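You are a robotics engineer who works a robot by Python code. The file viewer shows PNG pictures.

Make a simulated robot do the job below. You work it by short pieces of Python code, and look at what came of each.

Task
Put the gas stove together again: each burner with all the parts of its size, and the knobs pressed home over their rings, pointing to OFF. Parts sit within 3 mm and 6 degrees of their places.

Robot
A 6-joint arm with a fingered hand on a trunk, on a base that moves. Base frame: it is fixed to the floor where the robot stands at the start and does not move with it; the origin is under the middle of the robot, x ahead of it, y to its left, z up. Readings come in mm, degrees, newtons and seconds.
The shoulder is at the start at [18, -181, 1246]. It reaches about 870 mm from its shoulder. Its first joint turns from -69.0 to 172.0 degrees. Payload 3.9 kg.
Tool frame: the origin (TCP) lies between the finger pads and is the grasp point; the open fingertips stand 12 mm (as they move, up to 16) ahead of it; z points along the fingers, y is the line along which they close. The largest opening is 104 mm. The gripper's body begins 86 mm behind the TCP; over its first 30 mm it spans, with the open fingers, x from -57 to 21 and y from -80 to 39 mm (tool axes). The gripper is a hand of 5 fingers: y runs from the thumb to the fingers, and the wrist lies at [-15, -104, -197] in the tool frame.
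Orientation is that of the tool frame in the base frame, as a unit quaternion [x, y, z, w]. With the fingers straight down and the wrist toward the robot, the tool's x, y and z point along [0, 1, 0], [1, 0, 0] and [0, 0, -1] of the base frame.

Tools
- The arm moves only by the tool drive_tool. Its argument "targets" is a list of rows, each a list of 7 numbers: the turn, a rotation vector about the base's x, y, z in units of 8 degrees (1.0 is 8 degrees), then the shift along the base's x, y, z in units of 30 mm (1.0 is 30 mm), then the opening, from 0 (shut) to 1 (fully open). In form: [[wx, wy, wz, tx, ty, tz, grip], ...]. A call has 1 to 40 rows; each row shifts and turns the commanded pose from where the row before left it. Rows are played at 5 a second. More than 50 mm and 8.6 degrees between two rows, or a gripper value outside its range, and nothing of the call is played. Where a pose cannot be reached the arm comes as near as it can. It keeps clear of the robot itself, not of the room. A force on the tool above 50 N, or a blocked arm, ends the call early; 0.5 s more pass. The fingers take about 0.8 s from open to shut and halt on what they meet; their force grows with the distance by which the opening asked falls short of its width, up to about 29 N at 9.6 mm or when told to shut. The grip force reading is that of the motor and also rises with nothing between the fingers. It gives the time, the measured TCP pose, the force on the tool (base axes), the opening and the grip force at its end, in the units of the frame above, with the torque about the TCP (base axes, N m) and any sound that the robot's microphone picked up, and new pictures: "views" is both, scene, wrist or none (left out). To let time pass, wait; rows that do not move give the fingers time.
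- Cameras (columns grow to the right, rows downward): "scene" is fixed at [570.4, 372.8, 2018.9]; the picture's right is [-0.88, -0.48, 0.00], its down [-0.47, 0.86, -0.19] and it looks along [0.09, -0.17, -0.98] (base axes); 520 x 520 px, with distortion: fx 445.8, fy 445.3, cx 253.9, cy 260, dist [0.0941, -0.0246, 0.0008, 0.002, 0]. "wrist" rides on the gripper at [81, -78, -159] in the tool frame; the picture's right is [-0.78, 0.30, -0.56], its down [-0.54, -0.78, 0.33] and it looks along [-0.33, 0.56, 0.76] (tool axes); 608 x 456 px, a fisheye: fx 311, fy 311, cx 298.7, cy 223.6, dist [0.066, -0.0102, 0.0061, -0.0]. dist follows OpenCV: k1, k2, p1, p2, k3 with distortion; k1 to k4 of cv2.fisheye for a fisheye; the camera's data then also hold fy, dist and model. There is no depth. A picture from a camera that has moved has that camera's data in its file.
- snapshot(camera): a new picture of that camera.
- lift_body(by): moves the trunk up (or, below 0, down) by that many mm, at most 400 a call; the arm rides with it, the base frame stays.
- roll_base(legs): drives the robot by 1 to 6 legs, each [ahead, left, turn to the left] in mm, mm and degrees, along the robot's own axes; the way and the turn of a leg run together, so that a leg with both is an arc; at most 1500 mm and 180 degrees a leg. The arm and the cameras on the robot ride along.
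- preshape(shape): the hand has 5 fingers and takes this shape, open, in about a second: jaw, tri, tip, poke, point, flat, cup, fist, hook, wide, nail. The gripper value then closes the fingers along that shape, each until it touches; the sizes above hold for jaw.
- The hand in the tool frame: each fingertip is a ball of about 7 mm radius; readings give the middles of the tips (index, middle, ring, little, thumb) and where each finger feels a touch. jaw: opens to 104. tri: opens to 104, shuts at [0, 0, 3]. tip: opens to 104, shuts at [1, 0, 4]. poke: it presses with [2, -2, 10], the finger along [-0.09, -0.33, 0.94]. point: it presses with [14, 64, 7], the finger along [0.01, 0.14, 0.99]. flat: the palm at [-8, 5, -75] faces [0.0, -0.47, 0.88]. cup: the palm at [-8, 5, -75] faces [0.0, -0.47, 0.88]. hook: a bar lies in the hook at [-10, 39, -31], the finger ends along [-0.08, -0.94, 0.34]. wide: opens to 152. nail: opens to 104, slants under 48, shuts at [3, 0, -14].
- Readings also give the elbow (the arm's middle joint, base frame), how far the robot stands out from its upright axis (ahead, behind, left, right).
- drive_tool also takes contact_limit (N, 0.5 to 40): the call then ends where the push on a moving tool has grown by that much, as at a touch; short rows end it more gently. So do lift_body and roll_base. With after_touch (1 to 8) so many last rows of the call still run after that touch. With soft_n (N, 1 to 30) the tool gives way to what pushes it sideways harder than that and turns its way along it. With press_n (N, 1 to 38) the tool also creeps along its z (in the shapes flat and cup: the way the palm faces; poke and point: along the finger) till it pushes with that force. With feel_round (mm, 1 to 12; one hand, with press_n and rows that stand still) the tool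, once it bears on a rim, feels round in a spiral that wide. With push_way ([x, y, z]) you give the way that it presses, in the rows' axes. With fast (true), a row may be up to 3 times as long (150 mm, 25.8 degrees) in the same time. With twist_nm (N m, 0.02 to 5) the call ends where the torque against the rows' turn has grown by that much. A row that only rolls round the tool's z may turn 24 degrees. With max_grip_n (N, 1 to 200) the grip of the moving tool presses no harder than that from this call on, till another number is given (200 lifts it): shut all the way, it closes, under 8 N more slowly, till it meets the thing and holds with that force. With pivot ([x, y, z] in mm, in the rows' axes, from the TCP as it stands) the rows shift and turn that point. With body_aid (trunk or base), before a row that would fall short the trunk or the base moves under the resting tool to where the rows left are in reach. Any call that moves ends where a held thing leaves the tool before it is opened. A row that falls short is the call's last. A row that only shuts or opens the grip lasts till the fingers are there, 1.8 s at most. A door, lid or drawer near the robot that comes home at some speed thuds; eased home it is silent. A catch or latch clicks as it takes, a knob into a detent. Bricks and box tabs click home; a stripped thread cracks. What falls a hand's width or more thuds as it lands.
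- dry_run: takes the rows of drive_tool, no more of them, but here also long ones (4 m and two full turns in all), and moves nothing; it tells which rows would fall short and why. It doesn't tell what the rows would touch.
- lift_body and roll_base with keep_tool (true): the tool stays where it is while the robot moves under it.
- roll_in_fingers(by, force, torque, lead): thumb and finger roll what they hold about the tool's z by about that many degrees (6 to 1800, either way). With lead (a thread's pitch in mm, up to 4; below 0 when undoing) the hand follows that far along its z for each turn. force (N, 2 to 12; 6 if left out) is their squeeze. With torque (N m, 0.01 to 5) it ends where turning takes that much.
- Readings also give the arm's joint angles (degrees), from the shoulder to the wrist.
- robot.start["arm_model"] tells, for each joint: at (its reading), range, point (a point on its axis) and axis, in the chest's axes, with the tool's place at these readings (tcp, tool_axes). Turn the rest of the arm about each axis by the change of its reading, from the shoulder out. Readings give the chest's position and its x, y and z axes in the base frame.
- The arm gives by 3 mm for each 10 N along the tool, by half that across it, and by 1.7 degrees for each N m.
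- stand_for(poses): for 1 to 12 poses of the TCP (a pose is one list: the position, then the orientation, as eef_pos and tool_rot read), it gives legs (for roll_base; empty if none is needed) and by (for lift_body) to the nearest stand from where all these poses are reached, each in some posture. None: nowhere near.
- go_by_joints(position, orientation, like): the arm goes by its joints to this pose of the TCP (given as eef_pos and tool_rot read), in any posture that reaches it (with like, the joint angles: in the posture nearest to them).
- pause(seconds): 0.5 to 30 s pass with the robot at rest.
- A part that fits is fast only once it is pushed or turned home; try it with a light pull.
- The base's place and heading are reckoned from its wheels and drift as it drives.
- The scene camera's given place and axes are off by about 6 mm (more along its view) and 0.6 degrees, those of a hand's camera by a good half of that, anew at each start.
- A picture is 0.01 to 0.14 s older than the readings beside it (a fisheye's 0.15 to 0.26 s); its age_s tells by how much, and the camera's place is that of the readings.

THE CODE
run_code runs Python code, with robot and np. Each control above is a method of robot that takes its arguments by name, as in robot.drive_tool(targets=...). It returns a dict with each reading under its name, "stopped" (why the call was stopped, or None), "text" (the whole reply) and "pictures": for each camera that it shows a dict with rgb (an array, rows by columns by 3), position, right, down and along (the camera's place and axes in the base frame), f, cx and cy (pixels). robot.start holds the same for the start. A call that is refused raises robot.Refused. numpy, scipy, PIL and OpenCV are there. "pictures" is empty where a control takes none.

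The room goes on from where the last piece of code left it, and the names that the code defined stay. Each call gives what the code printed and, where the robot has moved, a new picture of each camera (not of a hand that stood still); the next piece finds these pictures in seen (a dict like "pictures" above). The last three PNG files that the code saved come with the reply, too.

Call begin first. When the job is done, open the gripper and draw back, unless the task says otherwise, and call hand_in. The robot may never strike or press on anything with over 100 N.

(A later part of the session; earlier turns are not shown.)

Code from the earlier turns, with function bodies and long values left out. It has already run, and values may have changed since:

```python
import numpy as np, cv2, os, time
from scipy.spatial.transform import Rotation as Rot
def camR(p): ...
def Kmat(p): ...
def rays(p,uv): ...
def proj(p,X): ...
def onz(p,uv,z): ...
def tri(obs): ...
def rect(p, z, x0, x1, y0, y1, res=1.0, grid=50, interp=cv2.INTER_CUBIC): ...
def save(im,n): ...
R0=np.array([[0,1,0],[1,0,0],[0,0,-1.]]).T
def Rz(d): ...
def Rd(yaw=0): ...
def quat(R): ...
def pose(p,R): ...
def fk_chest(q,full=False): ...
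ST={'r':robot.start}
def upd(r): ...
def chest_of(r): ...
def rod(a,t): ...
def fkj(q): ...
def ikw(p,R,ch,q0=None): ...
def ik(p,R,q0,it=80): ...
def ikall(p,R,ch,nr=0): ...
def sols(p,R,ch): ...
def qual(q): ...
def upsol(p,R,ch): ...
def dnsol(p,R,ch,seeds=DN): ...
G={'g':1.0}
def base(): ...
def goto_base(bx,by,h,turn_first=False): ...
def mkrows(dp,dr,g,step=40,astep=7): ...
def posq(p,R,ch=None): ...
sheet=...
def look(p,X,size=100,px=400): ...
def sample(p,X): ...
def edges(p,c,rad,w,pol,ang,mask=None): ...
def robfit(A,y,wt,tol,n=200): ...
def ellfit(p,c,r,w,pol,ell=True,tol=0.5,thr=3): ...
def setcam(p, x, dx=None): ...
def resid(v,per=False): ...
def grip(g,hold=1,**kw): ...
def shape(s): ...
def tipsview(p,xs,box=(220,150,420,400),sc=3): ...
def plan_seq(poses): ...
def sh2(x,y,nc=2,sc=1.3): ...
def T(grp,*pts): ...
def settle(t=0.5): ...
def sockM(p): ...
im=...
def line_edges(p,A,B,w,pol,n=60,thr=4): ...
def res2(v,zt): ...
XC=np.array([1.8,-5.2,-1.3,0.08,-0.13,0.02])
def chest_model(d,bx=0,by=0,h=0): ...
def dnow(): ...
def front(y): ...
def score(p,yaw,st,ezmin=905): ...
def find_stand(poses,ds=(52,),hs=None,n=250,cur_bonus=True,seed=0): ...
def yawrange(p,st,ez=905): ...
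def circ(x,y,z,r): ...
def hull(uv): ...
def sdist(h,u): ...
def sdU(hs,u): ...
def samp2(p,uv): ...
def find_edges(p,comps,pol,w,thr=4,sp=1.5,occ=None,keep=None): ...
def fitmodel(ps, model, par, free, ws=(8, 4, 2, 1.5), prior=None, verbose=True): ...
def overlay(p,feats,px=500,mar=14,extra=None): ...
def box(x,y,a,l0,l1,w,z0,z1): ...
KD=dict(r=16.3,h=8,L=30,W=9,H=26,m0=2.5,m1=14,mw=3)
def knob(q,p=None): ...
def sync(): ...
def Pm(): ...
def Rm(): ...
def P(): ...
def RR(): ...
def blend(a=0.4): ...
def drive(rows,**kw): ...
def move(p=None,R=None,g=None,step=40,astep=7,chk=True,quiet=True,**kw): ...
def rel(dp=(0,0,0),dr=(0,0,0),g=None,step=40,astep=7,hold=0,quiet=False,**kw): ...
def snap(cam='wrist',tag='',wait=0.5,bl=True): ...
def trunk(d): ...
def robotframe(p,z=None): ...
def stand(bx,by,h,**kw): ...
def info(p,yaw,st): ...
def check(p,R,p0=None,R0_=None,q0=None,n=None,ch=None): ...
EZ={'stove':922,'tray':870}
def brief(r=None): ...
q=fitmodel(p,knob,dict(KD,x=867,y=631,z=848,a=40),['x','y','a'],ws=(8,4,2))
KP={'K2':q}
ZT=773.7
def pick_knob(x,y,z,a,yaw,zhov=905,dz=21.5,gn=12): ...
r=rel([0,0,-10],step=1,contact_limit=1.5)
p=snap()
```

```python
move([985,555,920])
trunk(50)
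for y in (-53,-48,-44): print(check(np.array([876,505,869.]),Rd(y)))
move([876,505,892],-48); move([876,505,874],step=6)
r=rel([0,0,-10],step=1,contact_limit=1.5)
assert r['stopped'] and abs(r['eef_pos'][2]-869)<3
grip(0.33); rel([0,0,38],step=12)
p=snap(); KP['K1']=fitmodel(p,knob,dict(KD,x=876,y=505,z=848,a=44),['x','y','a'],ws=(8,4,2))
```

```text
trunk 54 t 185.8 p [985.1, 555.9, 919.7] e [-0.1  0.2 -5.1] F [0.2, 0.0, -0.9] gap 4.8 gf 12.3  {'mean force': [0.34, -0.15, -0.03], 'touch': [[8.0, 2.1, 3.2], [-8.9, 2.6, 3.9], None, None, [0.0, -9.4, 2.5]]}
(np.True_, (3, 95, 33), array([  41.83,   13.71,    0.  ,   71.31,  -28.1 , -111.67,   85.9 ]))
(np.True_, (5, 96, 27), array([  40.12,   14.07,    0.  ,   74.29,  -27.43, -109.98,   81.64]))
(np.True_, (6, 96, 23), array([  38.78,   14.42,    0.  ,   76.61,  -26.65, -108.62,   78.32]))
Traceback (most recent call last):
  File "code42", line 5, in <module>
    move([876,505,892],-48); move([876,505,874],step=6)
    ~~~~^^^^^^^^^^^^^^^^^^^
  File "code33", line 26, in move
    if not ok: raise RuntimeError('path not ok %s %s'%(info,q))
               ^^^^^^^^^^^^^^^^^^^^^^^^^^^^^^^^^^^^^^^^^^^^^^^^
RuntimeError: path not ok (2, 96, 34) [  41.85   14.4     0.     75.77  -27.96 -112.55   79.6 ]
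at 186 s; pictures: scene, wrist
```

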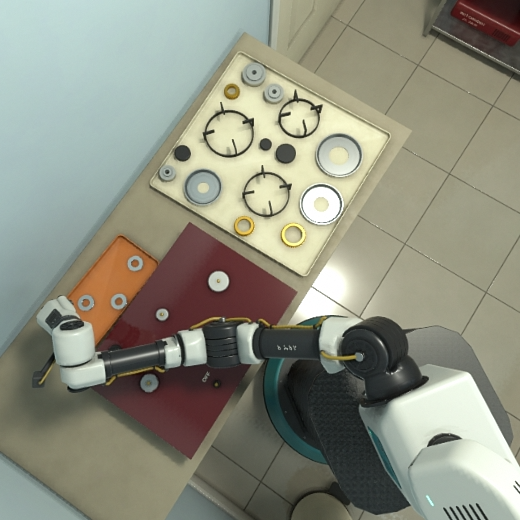

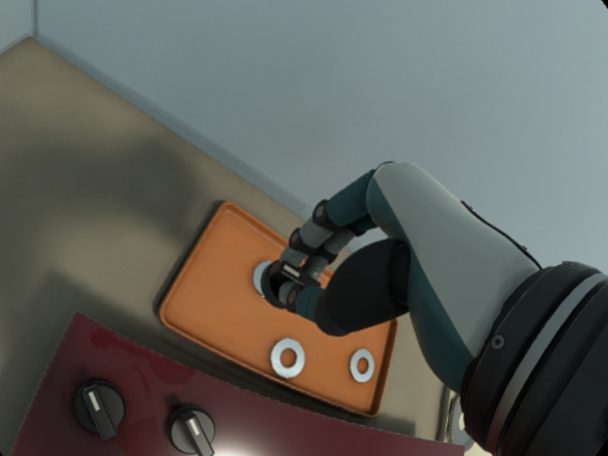

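```python
move([878,503,892],-40); move([878,503,874],-49,step=6)
r=rel([0,0,-10],step=1,contact_limit=1.5)
assert r['stopped'] and abs(r['eef_pos'][2]-869)<3
grip(0.33); rel([0,0,18],step=12); move([880,503,915],-30)
p=snap(); KP['K1']=fitmodel(p,knob,dict(KD,x=878,y=503,z=848,a=44),['x','y','a'],ws=(8,4,2))
b=base()
for d in (54,80,110,140):
    print(d,[info(p_,y,[*b,d]) for p_,y in [([973,350,768],40),([973,350,768],20),([955,463,768],75),([1031,510,768],45),([1031,510,768],20)]])
```

```text
t 190.6 p [878.9, 502.4, 869.4] e [ -0.2  -0.2 -48.9] F [-0.4, -0.7, 2.3] gap 4.8 gf 12.0 STOP:stopped in row 7: the force on the tool changed by as much as was asked {'touch': [[8.4, 2.0, 3.7], [-9.2, 2.2, 4.0], None, None, [-0.7, -9.6, 4.9]]}
t 192.1 p [879.4, 502.2, 868.7] e [ -0.2  -0.2 -48.9] F [-1.1, -0.1, 0.5] gap 34.3 gf 0.1  {'mean force': [0.0, -0.04, 0.66]}
t 193.1 p [877.8, 502.4, 889.3] e [ -0.2  -0.2 -48.9] F [-1.2, -0.6, 0.4] gap 34.3 gf 0.1  
{'x': 875.66, 'y': 503.65, 'a': 42.38, 'frac': 0.53, 'rms': 0.51}
54 [((67, 66), [616, 147, 1011]), ((63, 76), [604, 153, 991]), ((46, 59), [642, 265, 994]), None, ((32, 40), [641, 376, 1013])]
80 [((63, 57), [625, 129, 1012]), ((59, 65), [614, 135, 990]), ((44, 66), [646, 249, 971]), ((34, 35), [663, 358, 1005]), ((43, 61), [642, 362, 973])]
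110 [((57, 36), [639, 111, 1032]), ((53, 42), [629, 114, 1005]), ((43, 69), [653, 232, 949]), ((47, 55), [665, 341, 961]), ((52, 74), [647, 351, 937])]
140 [None, None, ((42, 67), [661, 218, 932]), ((47, 66), [670, 331, 928]), ((46, 82), [654, 344, 906])]
at 195 s; pictures: scene, wrist
```

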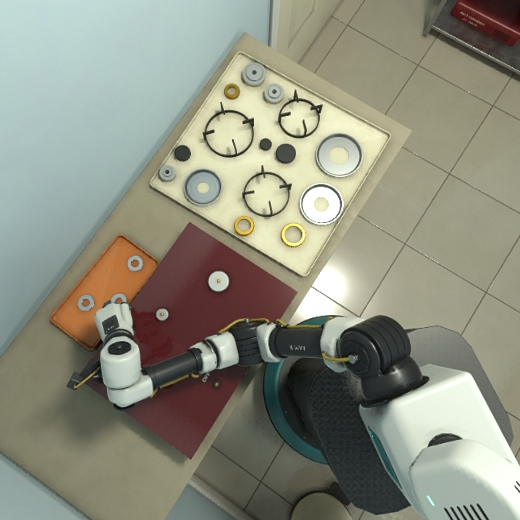

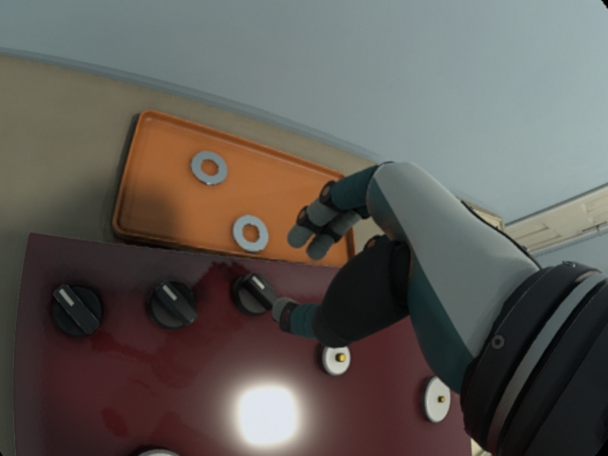

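```python
move([950,420,915],30)
shape('nail'); r=grip(0.45); print(r['fingertips'])
move([973,350,900],45); p1=snap()
move([973,350,815]); p=snap()
RD=dict(r=21.8,ri=11,t=2.5)
def ring(q,p=None):
    x,y,z=q['x'],q['y'],q['z']+q['t']
    return [dict(c=[circ(x,y,z,q['r'])],pol=[.3,0,-1]),dict(c=[circ(x,y,z,q['ri'])],pol=[-.3,0,1])]
q=fitmodel(p,ring,dict(RD,x=973,y=350,z=ZT),['x','y'],ws=(8,4,2))
q1=fitmodel([p1,p],ring,q,['x','y','t','r','ri'],ws=(3,2))
im=tipsview(p,[XC],(200,170,400,400),4)
save(im,'b.png'); save(sheet([overlay(p,ring(q1),600,25),overlay(p1,ring(q1),600,25)]),'a.png')
```

```text
t 197.8 p [950.7, 419.2, 914.7] e [ 0.1  0.2 30. ] F [-0.3, -0.1, -0.1] gap 91.8 gf 0.1  
t 199.6 p [950.7, 419.2, 914.7] e [ 0.1  0.2 30. ] F [-0.9, -0.4, -0.4] gap 47.7 gf 0.1  {'mean force': [0.13, 0.0, 0.1]}
[[2.1, 31.7, -12.7], [-9.5, -3.5, -46.3], [-26.1, -7.4, -55.8], [-36.4, -7.8, -61.7], [0.8, -30.7, -13.8]]
Traceback (most recent call last):
  File "code44", line 4, in <module>
    move([973,350,900],45); p1=snap()
    ~~~~^^^^^^^^^^^^^^^^^^
  File "code33", line 26, in move
    if not ok: raise RuntimeError('path not ok %s %s'%(info,q))
               ^^^^^^^^^^^^^^^^^^^^^^^^^^^^^^^^^^^^^^^^^^^^^^^^
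RuntimeError: path not ok (49, 13, 138) [ -5.41  83.24   0.    87.43  79.78 -43.48   6.31]
at 200 s; pictures: scene, wrist
```

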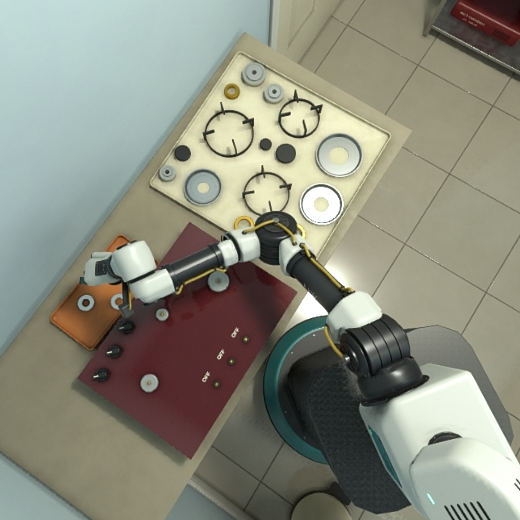

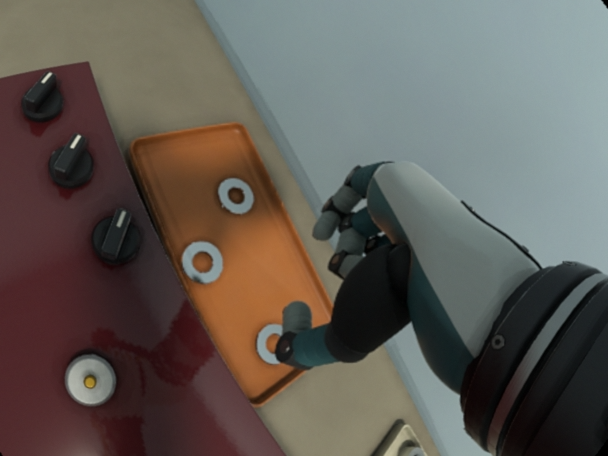

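```python
def score(p,yaw,st,ezmin=None):
    ch=chest_model(st[3],*st[:3]); R=Rd(yaw) if np.isscalar(yaw) else yaw
    q,n,pp=ikw(p,R,ch,[50,20,0,80,20,-85,0])
    if n>1 or q[5]>-30 or q[1]>55 or q[0]<10: return -50
    m,s=qual(q); el=pp[2]
    ec=max(el[2]-(EZ['stove'] if el[1]>100 else EZ['tray']),front(el[1])+(30 if el[2]>890 else 0)-el[0]-60)
    return min(m*3.5,s,25+ec*2,100)
st,sc=find_stand([([973,350,768],45),([973,350,910],45)],hs=[52]); print(st,sc)
print(find_stand([([602,512,845],60),([592,372,845],60),([602,512,920],60),([592,372,920],60)],hs=[52]))
move(robotframe([650,-360,925]),45)
stand(*st[:3])
move([973,350,900],45); p1=snap()
move([973,350,815]); p=snap()
RD=dict(r=21.8,ri=11,t=2.5)
def ring(q,p=None):
    x,y,z=q['x'],q['y'],q['z']+q['t']
    return [dict(c=[circ(x,y,z,q['r'])],pol=[.3,0,-1]),dict(c=[circ(x,y,z,q['ri'])],pol=[-.3,0,1])]
q=fitmodel(p,ring,dict(RD,x=973,y=350,z=ZT),['x','y'],ws=(10,5,2))
q1=fitmodel([p1,p],ring,q,['x','y','t','r','ri'],ws=(3,2))
im=tipsview(p,[XC],(200,170,400,400),4)
save(im,'b.png'); save(sheet([overlay(p,ring(q1),600,25),overlay(p1,ring(q1),600,25)]),'a.png')
```

```text
[206. 262.  52.  52.] 76
(array([-63., 180.,  52.,  52.]), 96)
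base [203.  262.   51.9] t 203.6 p [892.5, 550.5, 924.5] e [ 0.   0.3 45.1] F [-0.5, -0.5, 0.3] gap 47.8 gf 0.0  
{'x': 974.49, 'y': 350.01, 'frac': 0.66, 'rms': 0.44}
{'x': 972.06, 'y': 350.09, 't': 6.56, 'r': 21.34, 'ri': 10.72, 'frac': 0.77, 'rms': 0.37}
at 208 s; pictures: scene, wrist, b.png, a.png
```

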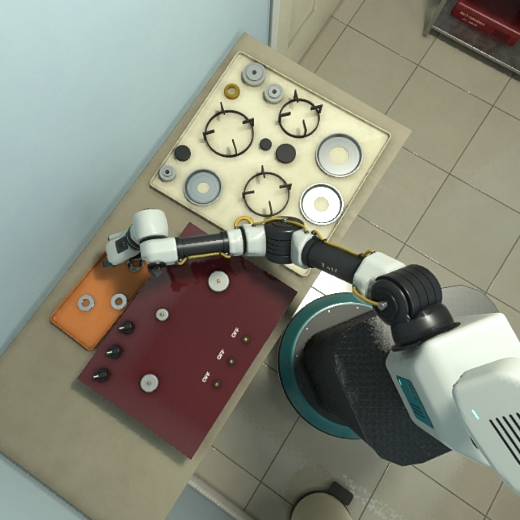

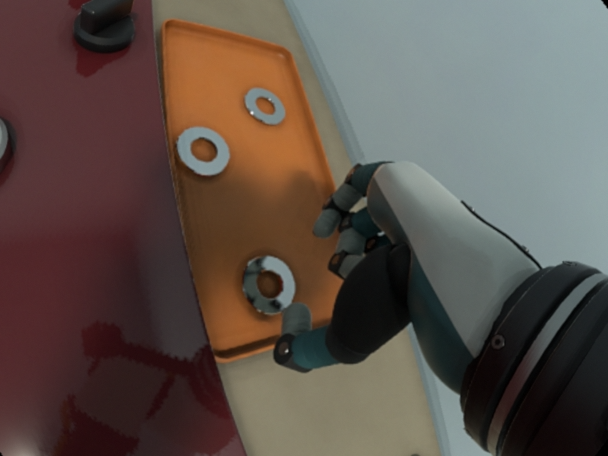

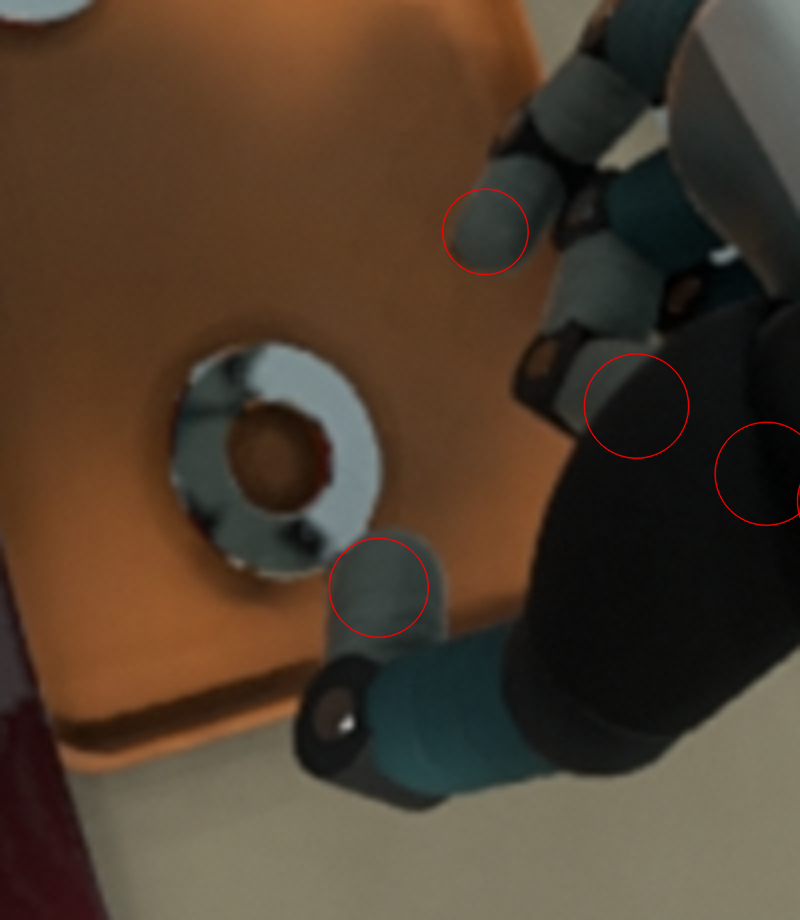

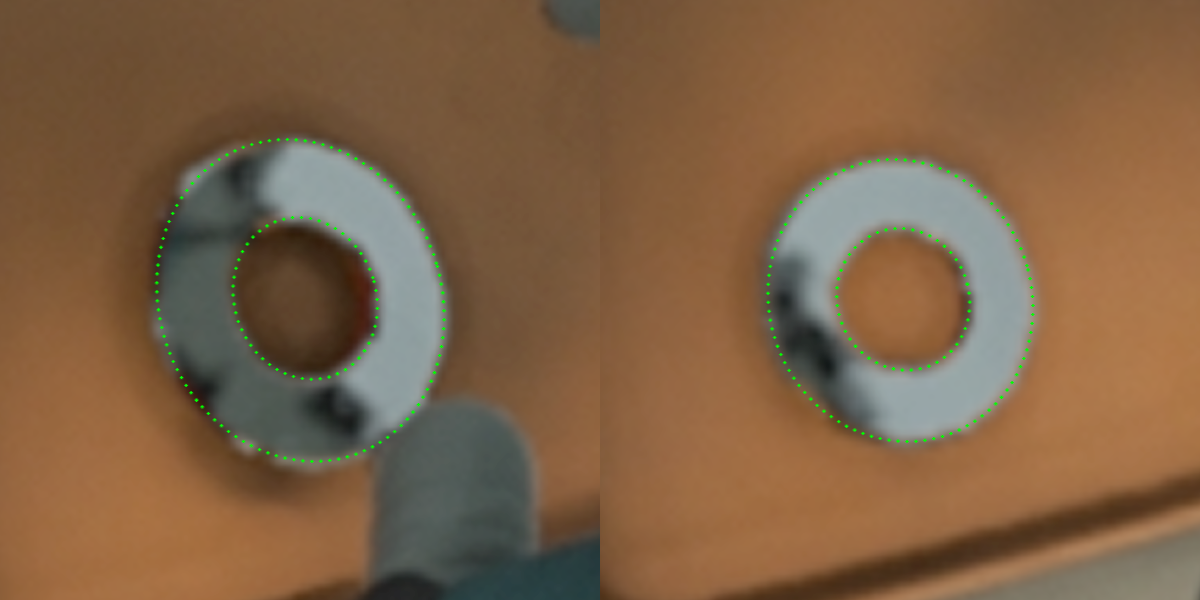

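```python
RD=dict(r=21.4,ri=10.75,t=5.8)
q=fitmodel([p1,p],ring,dict(q1,**RD),['x','y'],ws=(2,))
rel([0,0,15]); shape('tri'); r=grip(0.53); print(r['fingertips'])
move([q['x'],q['y'],800]); p=snap()
q=fitmodel(p,ring,q,['x','y'],ws=(3,2))
move([q['x'],q['y'],791],step=5)
r=rel([0,0,-10],step=1,contact_limit=1.5); settle(); brief()
p=snap(); save(overlay(p,ring(q),700,50),'a.png')
```

```text
{'x': 972.47, 'y': 350.1, 'frac': 0.77, 'rms': 0.38}
t 208.4 p [972.4, 349.1, 830.6] e [ 0.3 -0.1 45. ] F [-0.1, 0.2, 0.2] gap 47.8 gf 0.0  
t 209.3 p [972.6, 349.3, 830.4] e [ 0.3 -0.1 45. ] F [-0.4, 0.2, 0.5] gap 96.0 gf 0.1  
t 211.3 p [972.6, 349.3, 830.5] e [ 0.3 -0.1 45. ] F [0.5, 0.4, -1.0] gap 54.8 gf 0.0  {'mean force': [-0.1, 0.09, 0.03]}
[[9.6, 35.1, 4.2], [-8.7, 35.6, 3.6], [-24.8, -6.3, -54.7], [-35.9, -7.9, -62.3], [0.3, -35.0, 3.6]]
{'x': 971.83, 'y': 349.36, 'frac': 0.68, 'rms': 0.43}
t 215.4 p [972.5, 349.4, 786.9] e [ 0.3 -0.1 45. ] F [0.6, 0.6, 1.3] gap 55.0 gf 0.2 STOP:stopped in row 8: the force on the tool changed by as much as was asked {'touch': [None, [-12.6, 33.9, 11.1], None, None, None]}
t 216.0 p [972.5, 349.0, 787.0] e [ 0.3 -0.1 45. ] F [0.8, 0.3, 1.1] gap 54.7 gf 0.0  {'mean force': [-0.09, 0.22, 0.9], 'touch': [None, [-13.0, 33.5, 11.2], None, None, None]}
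at 216 s; pictures: scene, wrist, a.png
```

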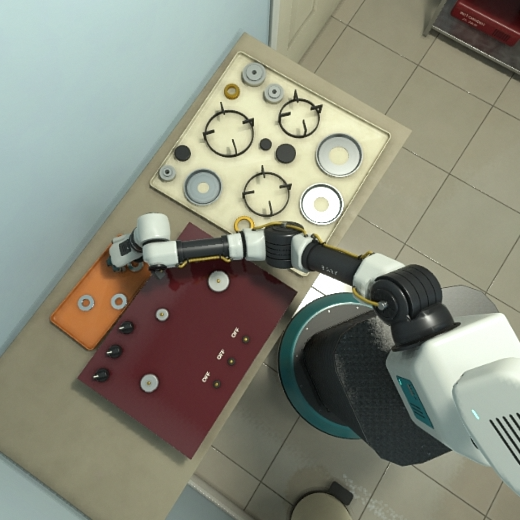

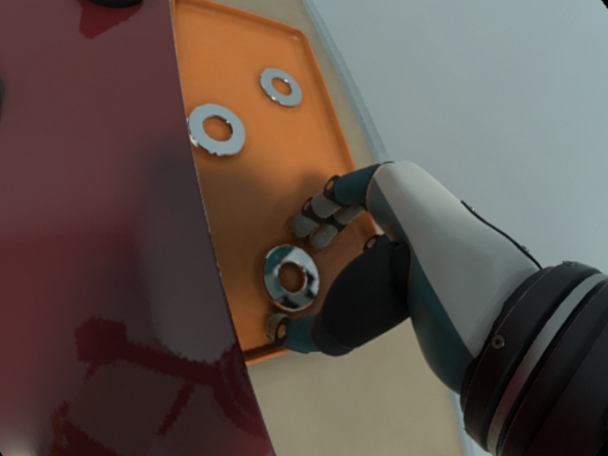

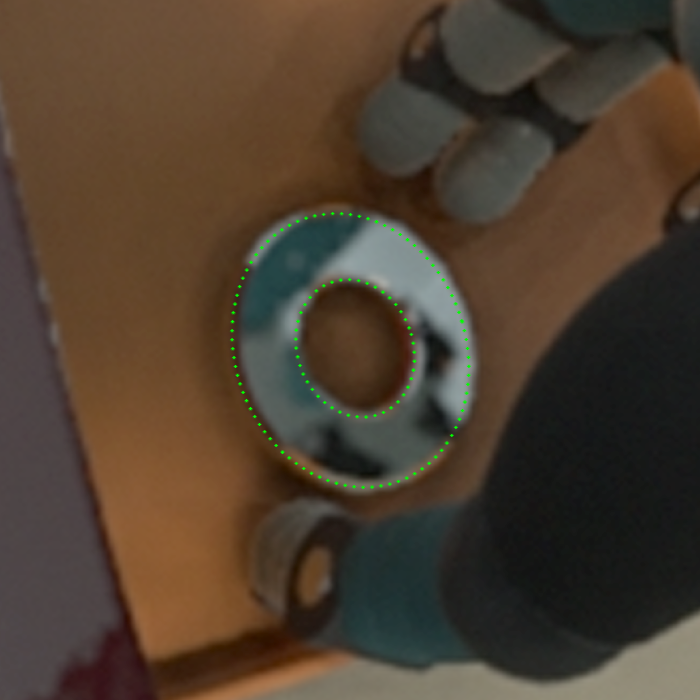

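```python
G['g']=0.0
r=drive([[0,0,0,0,0,0,0.0]]*2,max_grip_n=6,press_n=2); brief(); print(r['fingertips'])
rel([0,0,16],step=4)
p=snap(); q2=fitmodel(p,ring,dict(q,z=q['z']+16),['x','y'],ws=(4,2)); print(P())
save(overlay(p,ring(q2),700,50),'a.png')
```

```text
t 218.2 p [972.4, 348.0, 787.8] e [ 0.3 -0.1 45. ] F [-0.9, 0.6, 4.0] gap 30.9 gf 5.1  {'mean force': [-0.23, 0.16, 3.06], 'touch': [[7.5, 17.7, 7.7], [-6.4, 19.1, 9.4], None, None, [0.1, -22.8, 7.6]]}
[[8.8, 20.3, 4.9], [-9.2, 21.5, 2.8], [-26.3, -6.8, -61.0], [-36.1, -7.1, -67.1], [-0.2, -24.8, 2.6]]
t 219.4 p [970.0, 349.3, 793.3] e [ 0.3 -0.  45. ] F [0.2, 0.2, -0.3] gap 12.7 gf 0.0 STOP:stopped in row 4: the held thing left the tool 
{'x': 971.88, 'y': 345.98, 'frac': 0.09, 'rms': 0.56}
[970.88 349.34 793.06]
at 220 s; pictures: scene, wrist, a.png
```

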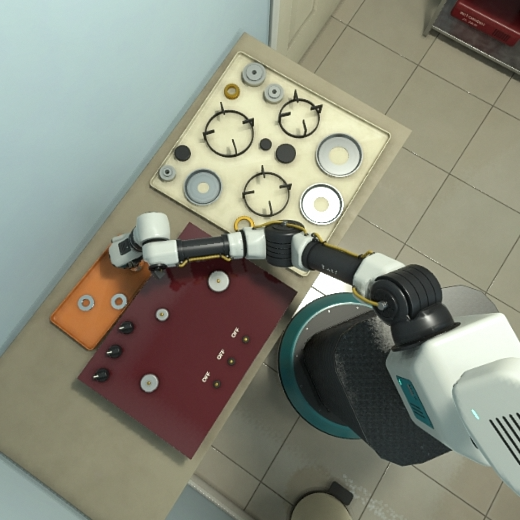

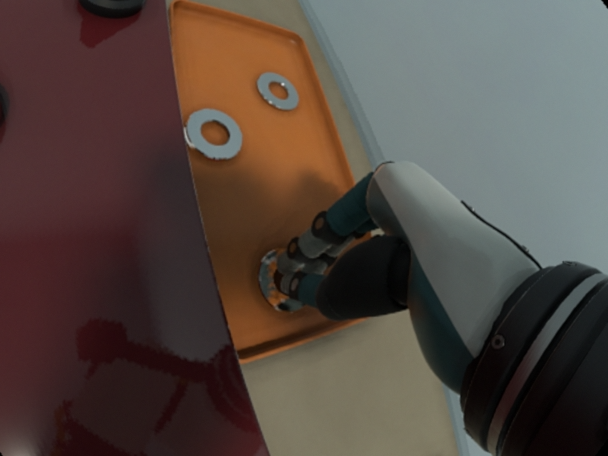

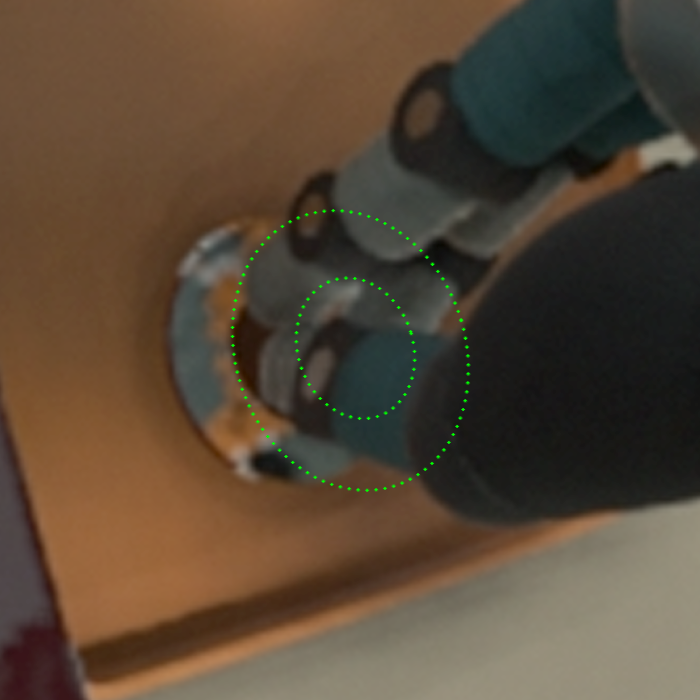

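```python
rel([0,0,25],step=8); shape('nail'); r=grip(0.46,max_grip_n=5); print(r['fingertips'])
ZT=775.0; RD=dict(r=21.5,ri=10.8,t=3.5)
move([972,349,800]); p=snap()
q=fitmodel(p,ring,dict(RD,x=972,y=349,z=ZT),['x','y'],ws=(8,4,2))
save(overlay(p,ring(q),700,50),'a.png')
```

```text
t 221.6 p [971.8, 347.8, 817.3] e [ 0.3 -0.1 45. ] F [0.0, 0.3, 0.7] gap 0.0 gf 6.1  
t 222.5 p [971.7, 348.0, 817.0] e [ 0.3 -0.1 45. ] F [-0.2, 0.3, 1.3] gap 94.0 gf 0.1  
t 225.0 p [971.7, 347.9, 817.0] e [ 0.3 -0.1 45. ] F [-0.5, 0.4, -0.3] gap 46.3 gf 0.1  {'mean force': [0.01, 0.08, -0.17]}
[[0.9, 28.3, -12.8], [-8.2, -3.9, -51.6], [-25.7, -7.0, -58.5], [-35.9, -6.8, -63.7], [0.9, -29.0, -12.7]]
{'x': 971.58, 'y': 348.24, 'frac': 0.62, 'rms': 0.39}
at 226 s; pictures: scene, wrist, a.png
```

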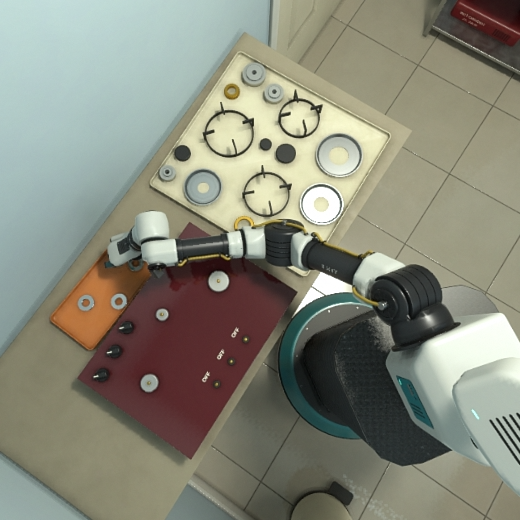

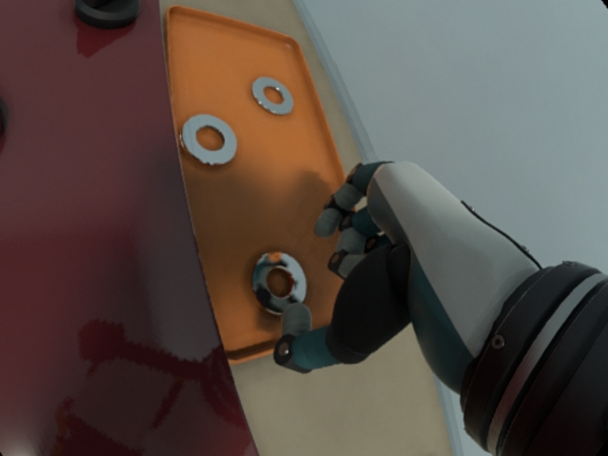

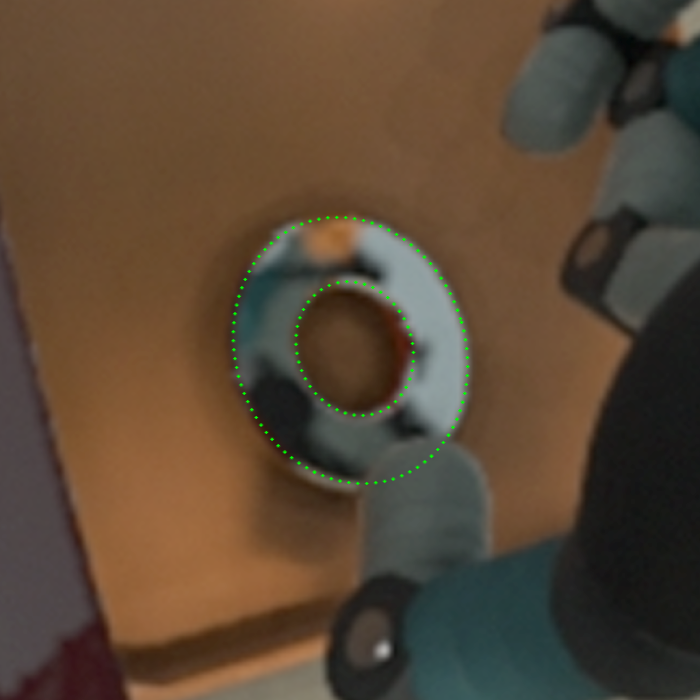

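```python
def at_tool(target,off,R=None):
    R=RR() if R is None else R
    return np.array(target,float)-R@np.array(off,float)
t=at_tool([q['x'],q['y'],0],[1.2,0,0]); 
move([t[0],t[1],779],step=6)
r=rel([0,0,-14],step=1,contact_limit=2); settle(); brief()
p=snap(); save(overlay(p,ring(q),700,50),'a.png')
```

```text
t 229.4 p [972.9, 347.1, 774.4] e [ 0.2  0.1 45.1] F [0.3, -0.3, 0.6] gap 47.7 gf 0.0 STOP:stopped in row 8: the force on the tool changed by as much as was asked {'touch': [None, None, None, None, [-2.9, -48.0, -11.9]]}
t 229.9 p [972.5, 347.2, 774.5] e [ 0.3 -0.  45.1] F [0.1, 0.7, 1.4] gap 47.7 gf 0.1  {'mean force': [0.47, 0.39, 1.33], 'touch': [None, None, None, None, [-2.9, -48.3, -12.2]]}
at 230 s; pictures: scene, wrist, a.png
```

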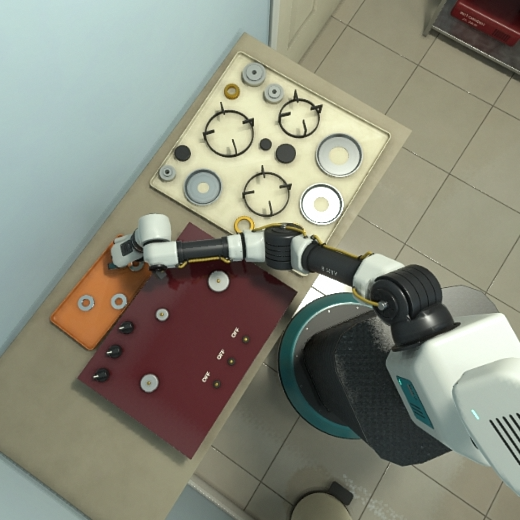

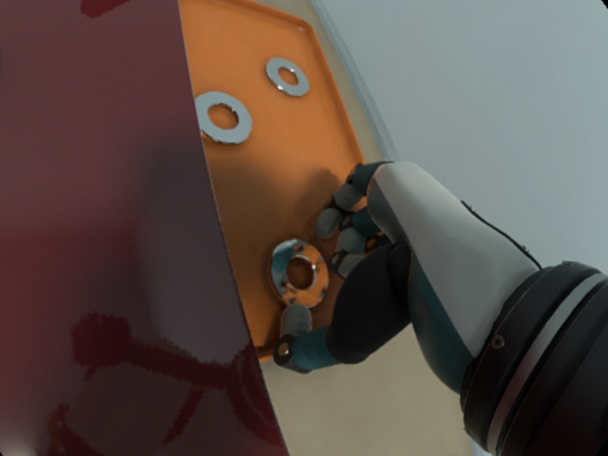

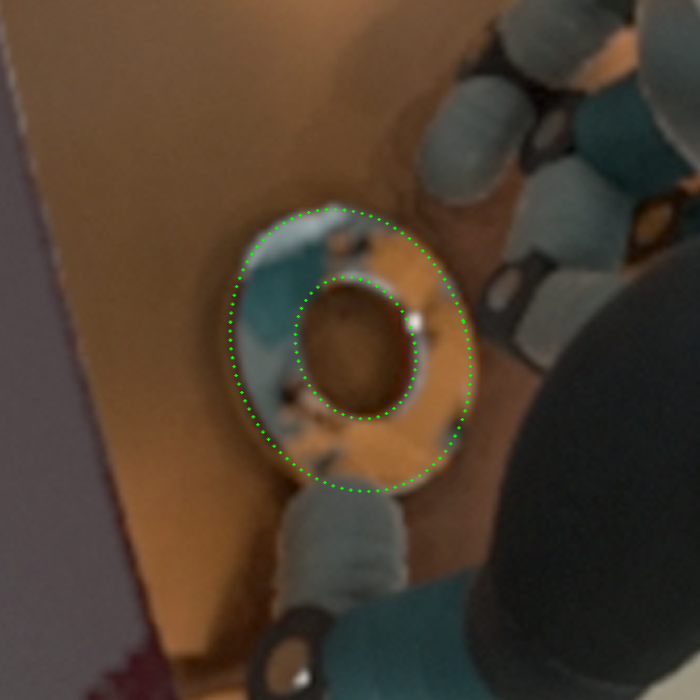

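```python
rel([0,0,40],step=10)
b=base()
for y in (-40,-48,-55): print(y,info([972,348,769],y,[*b,52]),info([972,348,830],y,[*b,52]),info([972,348,900],y,[*b,52]))
p=snap(); save(rect(p1,786.4,890,1110,280,520,0.3,20),'b.png')
```

```text
t 231.6 p [971.8, 347.0, 814.1] e [ 0.3 -0.  45. ] F [-0.7, -0.7, 0.7] gap 48.7 gf 0.0  
-40 ((37, 60), [602, 276, 985]) ((27, 78), [607, 268, 988]) ((18, 87), [620, 270, 1004])
-48 ((29, 45), [610, 295, 1005]) ((26, 67), [612, 284, 1002]) ((17, 79), [623, 285, 1017])
-55 ((17, 23), [620, 315, 1035]) ((25, 55), [618, 299, 1020]) ((15, 69), [627, 298, 1032])
at 232 s; pictures: scene, wrist, b.png
```

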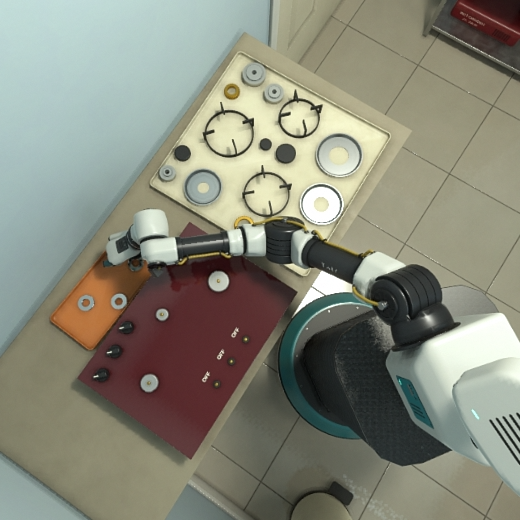

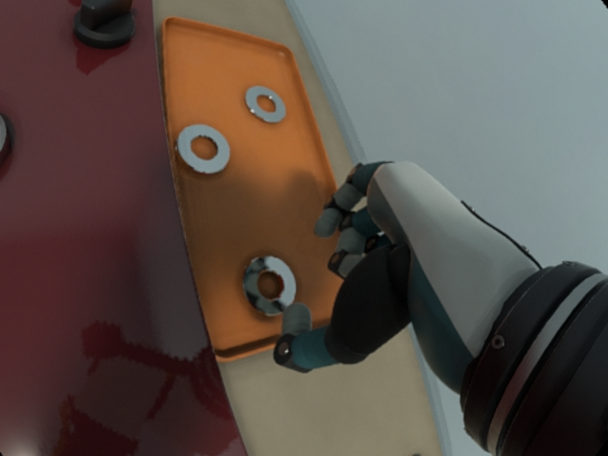

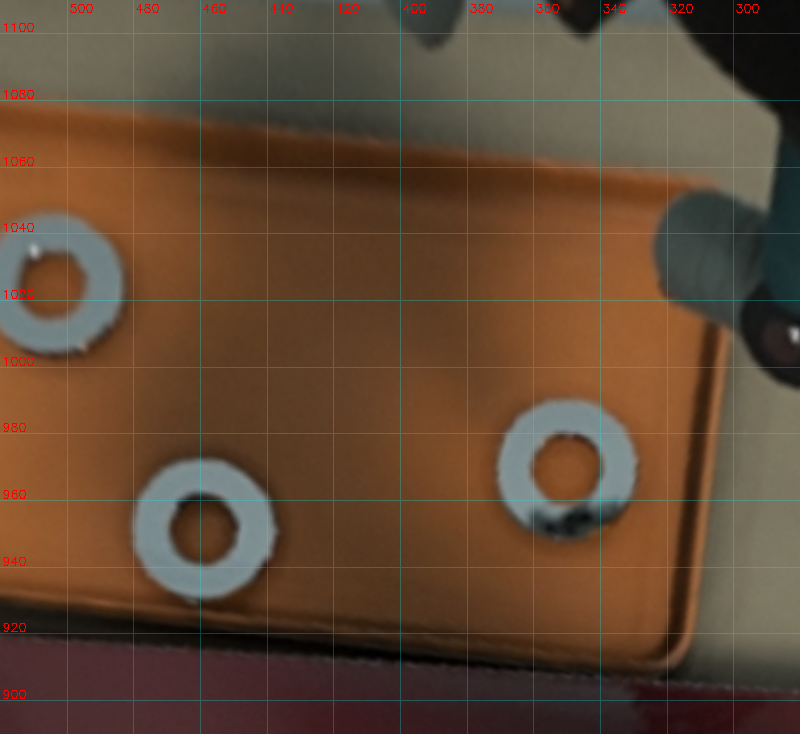

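```python
move([972,348,860]); move([972,348,860],-43); move([972,348,800],step=15)
p=snap(); q=fitmodel(p,ring,dict(RD,x=972,y=348,z=ZT),['x','y'],ws=(8,4,2))
t=at_tool([q['x'],q['y'],0],[1.2,0,0]); 
r=move([t[0],t[1],779],step=6,contact_limit=3); assert not r['stopped']
r=rel([0,0,-14],step=1,contact_limit=2); settle(); brief()
p=snap(); save(overlay(p,ring(q),700,50),'a.png')
```

```text
{'x': 971.77, 'y': 346.85, 'frac': 0.4, 'rms': 0.59}
t 242.3 p [970.7, 347.3, 769.3] e [ -0.2  -0.2 -42.9] F [-0.1, -0.2, 1.8] gap 47.9 gf 0.0 STOP:stopped in row 13: the force on the tool changed by as much as was asked {'touch': [None, None, None, None, [-2.9, -27.2, -6.9]]}
t 242.8 p [971.0, 347.6, 769.3] e [ -0.   -0.1 -42.9] F [-0.8, 0.1, 0.8] gap 47.9 gf 0.0  {'mean force': [0.09, -0.4, 1.46], 'touch': [None, None, None, None, [-3.1, -27.5, -6.4]]}
at 243 s; pictures: scene, wrist, a.png
```

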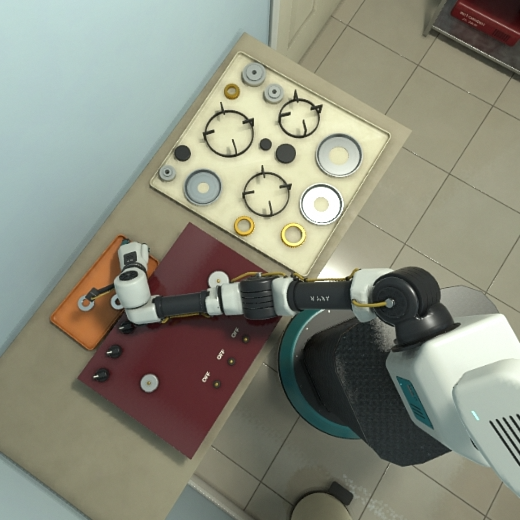

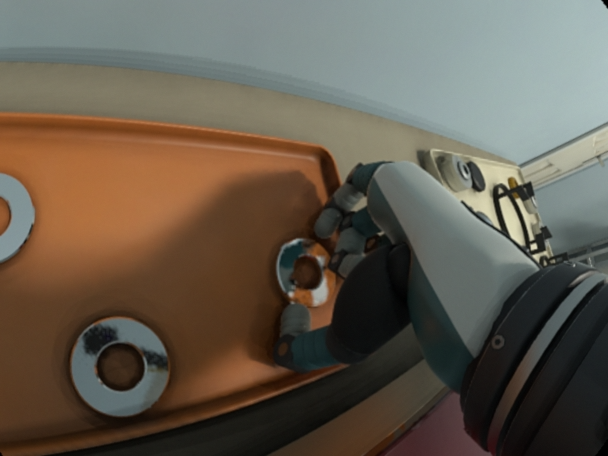

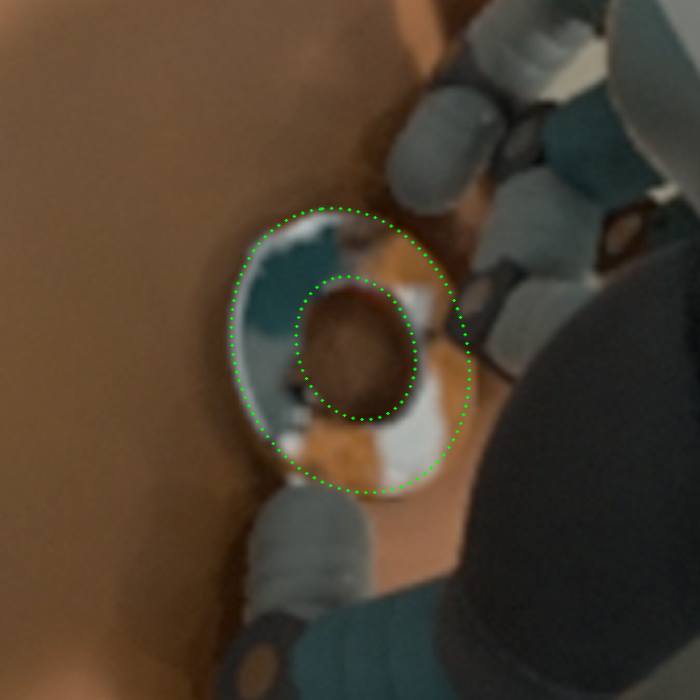

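```python
def ring0(q,p=None):
    x,y,z=q['x'],q['y'],q['z']+q['t']
    return [dict(c=[circ(x,y,z,q['r'])],pol=None),dict(c=[circ(x,y,z,q['ri'])],pol=None)]
def intool(p,X): return p['R'].T@(np.array(X,float)-p['tcp'])
q=fitmodel(p,ring0,q,['x','y'],ws=(3,2)); print(intool(p,[q['x'],q['y'],ZT]))
drive([[0,0,0,0,0,0,0.46]]*3,press_n=3); brief()
G['g']=0.0
r=drive([[0,0,0,0,0,0,0.0]]*2,max_grip_n=5,press_n=3); brief(); print(r['fingertips'])
rel([0,0,24],step=8)
p=snap(); q2=dict(q,z=q['z']+24); print(P(),ST['r']['fingertips'])
save(overlay(p,ring(q2),700,50),'a.png')
```

```text
{'x': 970.88, 'y': 346.05, 'frac': 0.46, 'rms': 0.53}
[-0.97  0.88 -5.7 ]
t 244.0 p [970.8, 347.5, 769.2] e [ -0.1  -0.2 -43. ] F [0.6, -0.2, 3.1] gap 47.4 gf 0.0  {'mean force': [0.1, 0.09, 1.77], 'touch': [None, None, None, None, [-1.2, -26.1, -6.6]]}
t 245.4 p [971.2, 347.6, 767.9] e [ -0.1  -0.3 -42.8] F [0.4, 1.1, 3.2] gap 38.6 gf 4.7  {'mean force': [-0.52, 0.25, 2.49], 'touch': [[2.3, 21.9, -10.6], None, None, None, [-0.7, -22.2, -7.9]]}
[[2.3, 26.5, -14.7], [-8.8, -3.3, -54.5], [-25.1, -7.1, -62.2], [-36.6, -7.9, -66.5], [0.9, -27.4, -15.2]]
t 246.4 p [971.2, 346.8, 789.3] e [ -0.2  -0.2 -42.8] F [0.6, -0.8, -0.1] gap 37.8 gf 5.1  {'touch': [[2.7, 22.1, -7.6], None, None, None, [-1.4, -21.2, -7.4]]}
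[971.24 347.28 790.86] [[2.3, 26.1, -13.4], [-9.3, -1.9, -57.1], [-24.8, -5.8, -63.5], [-36.9, -5.9, -69.0], [1.9, -26.8, -14.8]]
at 247 s; pictures: scene, wrist, a.png
```

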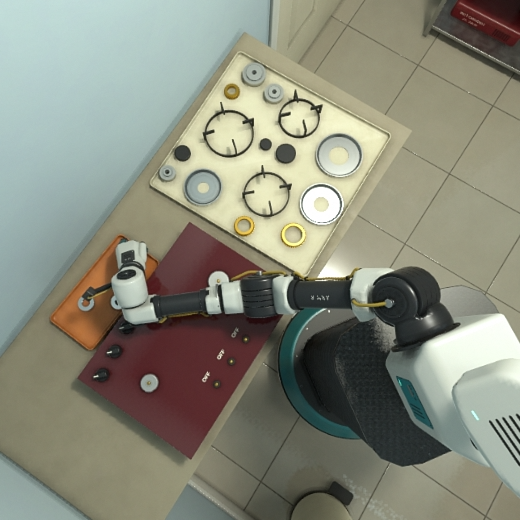

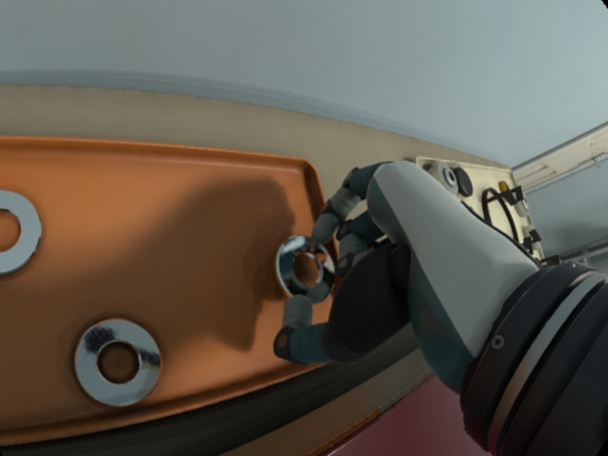

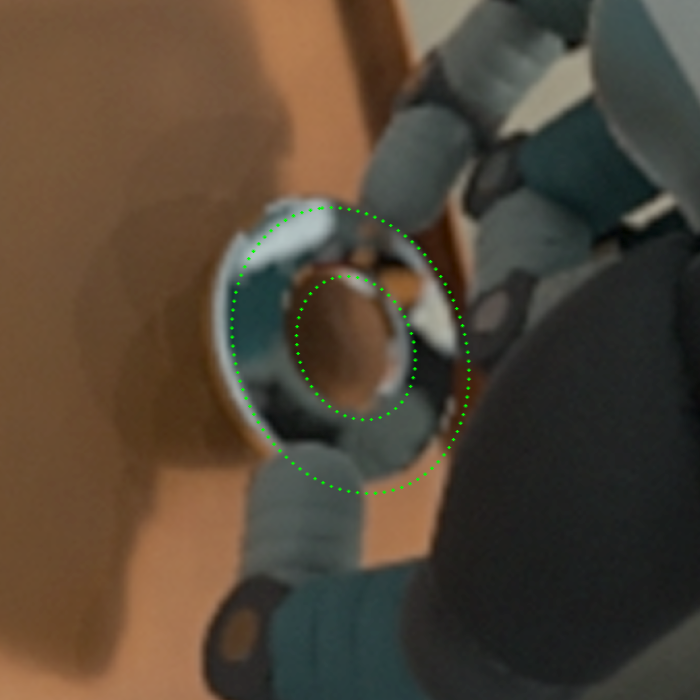

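```python
move([972,348,900],step=15)
move(robotframe([640,-350,905]),45,step=25,astep=5); brief()
stand(-45,165,52)
move([600,440,890],50,step=25); p=snap(); brief()
save(rect(p,848,530,690,320,580,0.25,20),'a.png')
```

```text
t 253.1 p [872.6, 548.6, 905.7] e [ 0.3  0.1 45. ] F [-0.2, 0.0, 0.4] gap 37.4 gf 4.5  {'touch': [[0.8, 21.0, -7.8], None, None, None, [1.5, -20.5, -8.4]]}
base [-43.1 157.3  51.9] t 255.7 p [623.4, 450.8, 905.2] e [ 0.2  0.2 45. ] F [0.5, 0.1, 0.1] gap 37.4 gf 5.2  {'touch': [[0.0, 21.3, -8.2], None, None, None, [2.5, -21.0, -8.0]]}
t 257.6 p [599.5, 438.4, 888.3] e [ 0.1 -0.1 50. ] F [0.6, 0.3, -0.4] gap 37.4 gf 5.2  {'mean force': [-0.5, 0.16, -0.1], 'touch': [[1.8, 20.3, -8.7], None, None, None, [1.0, -20.7, -7.6]]}
at 258 s; pictures: scene, wrist, a.png
```

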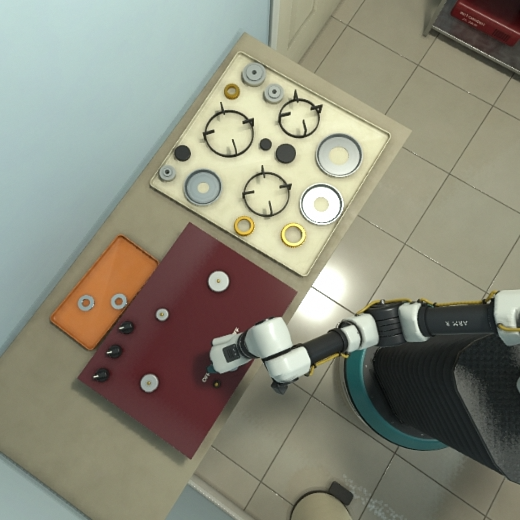

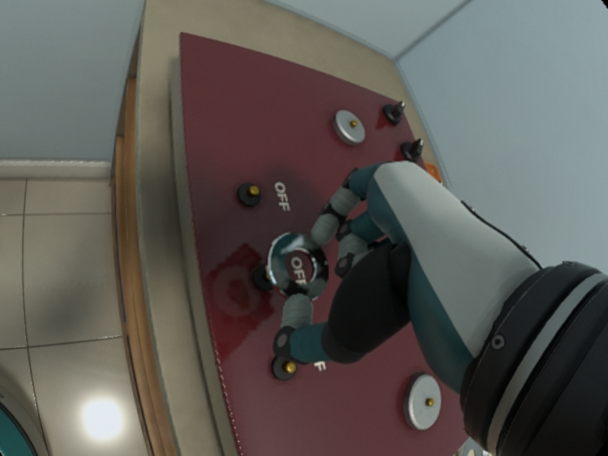

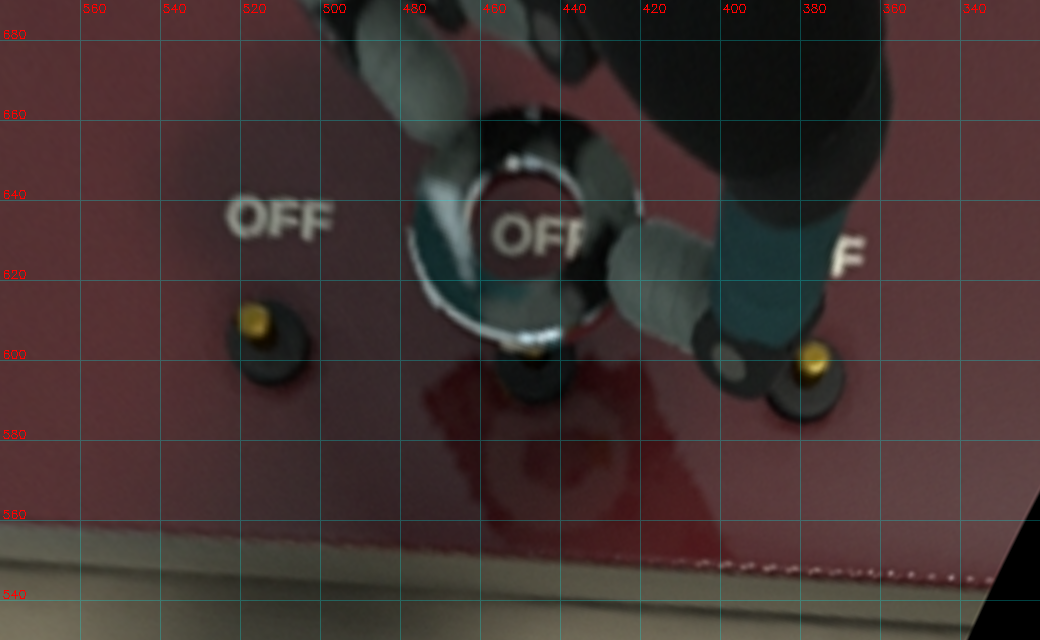

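```python
V=[p]
for pp,y in [([660,440,885],50),([640,400,880],80),([560,470,885],30),([650,540,880],10)]:
    move(pp,y,step=25,astep=5); V.append(snap())
RED=np.array([1,-1,0.])
def stem(q,p=None):
    x,y,z=q['x'],q['y'],q['z']
    col=np.vstack([circ(x,y,z,q['r']),circ(x,y,z+q['h'],q['r'])]); st=np.vstack([circ(x,y,z+q['h'],q['rs']),circ(x,y,z+q['H'],q['rs'])])
    top=circ(x,y,z+q['H'],q['rs'])
    return [dict(c=[col],pol=RED,occ=[st],thr=2.5),dict(c=[top],pol=[-.5,-.5,1],thr=4)]
SD=dict(r=10,h=3,rs=3.5,H=13)
save(sheet([look(p,[x,y,853],45,300) for x,y in [(603,512.5),(598,446),(594,379)] for p in V],5),'a.png')
save(sheet([cv2.resize(p['rgb'][220:310,255:345],None,fx=5,fy=5,interpolation=cv2.INTER_CUBIC) for p in V[1:]],4),'b.png')
```

```text
at 267 s; pictures: scene, wrist, a.png, b.png
```

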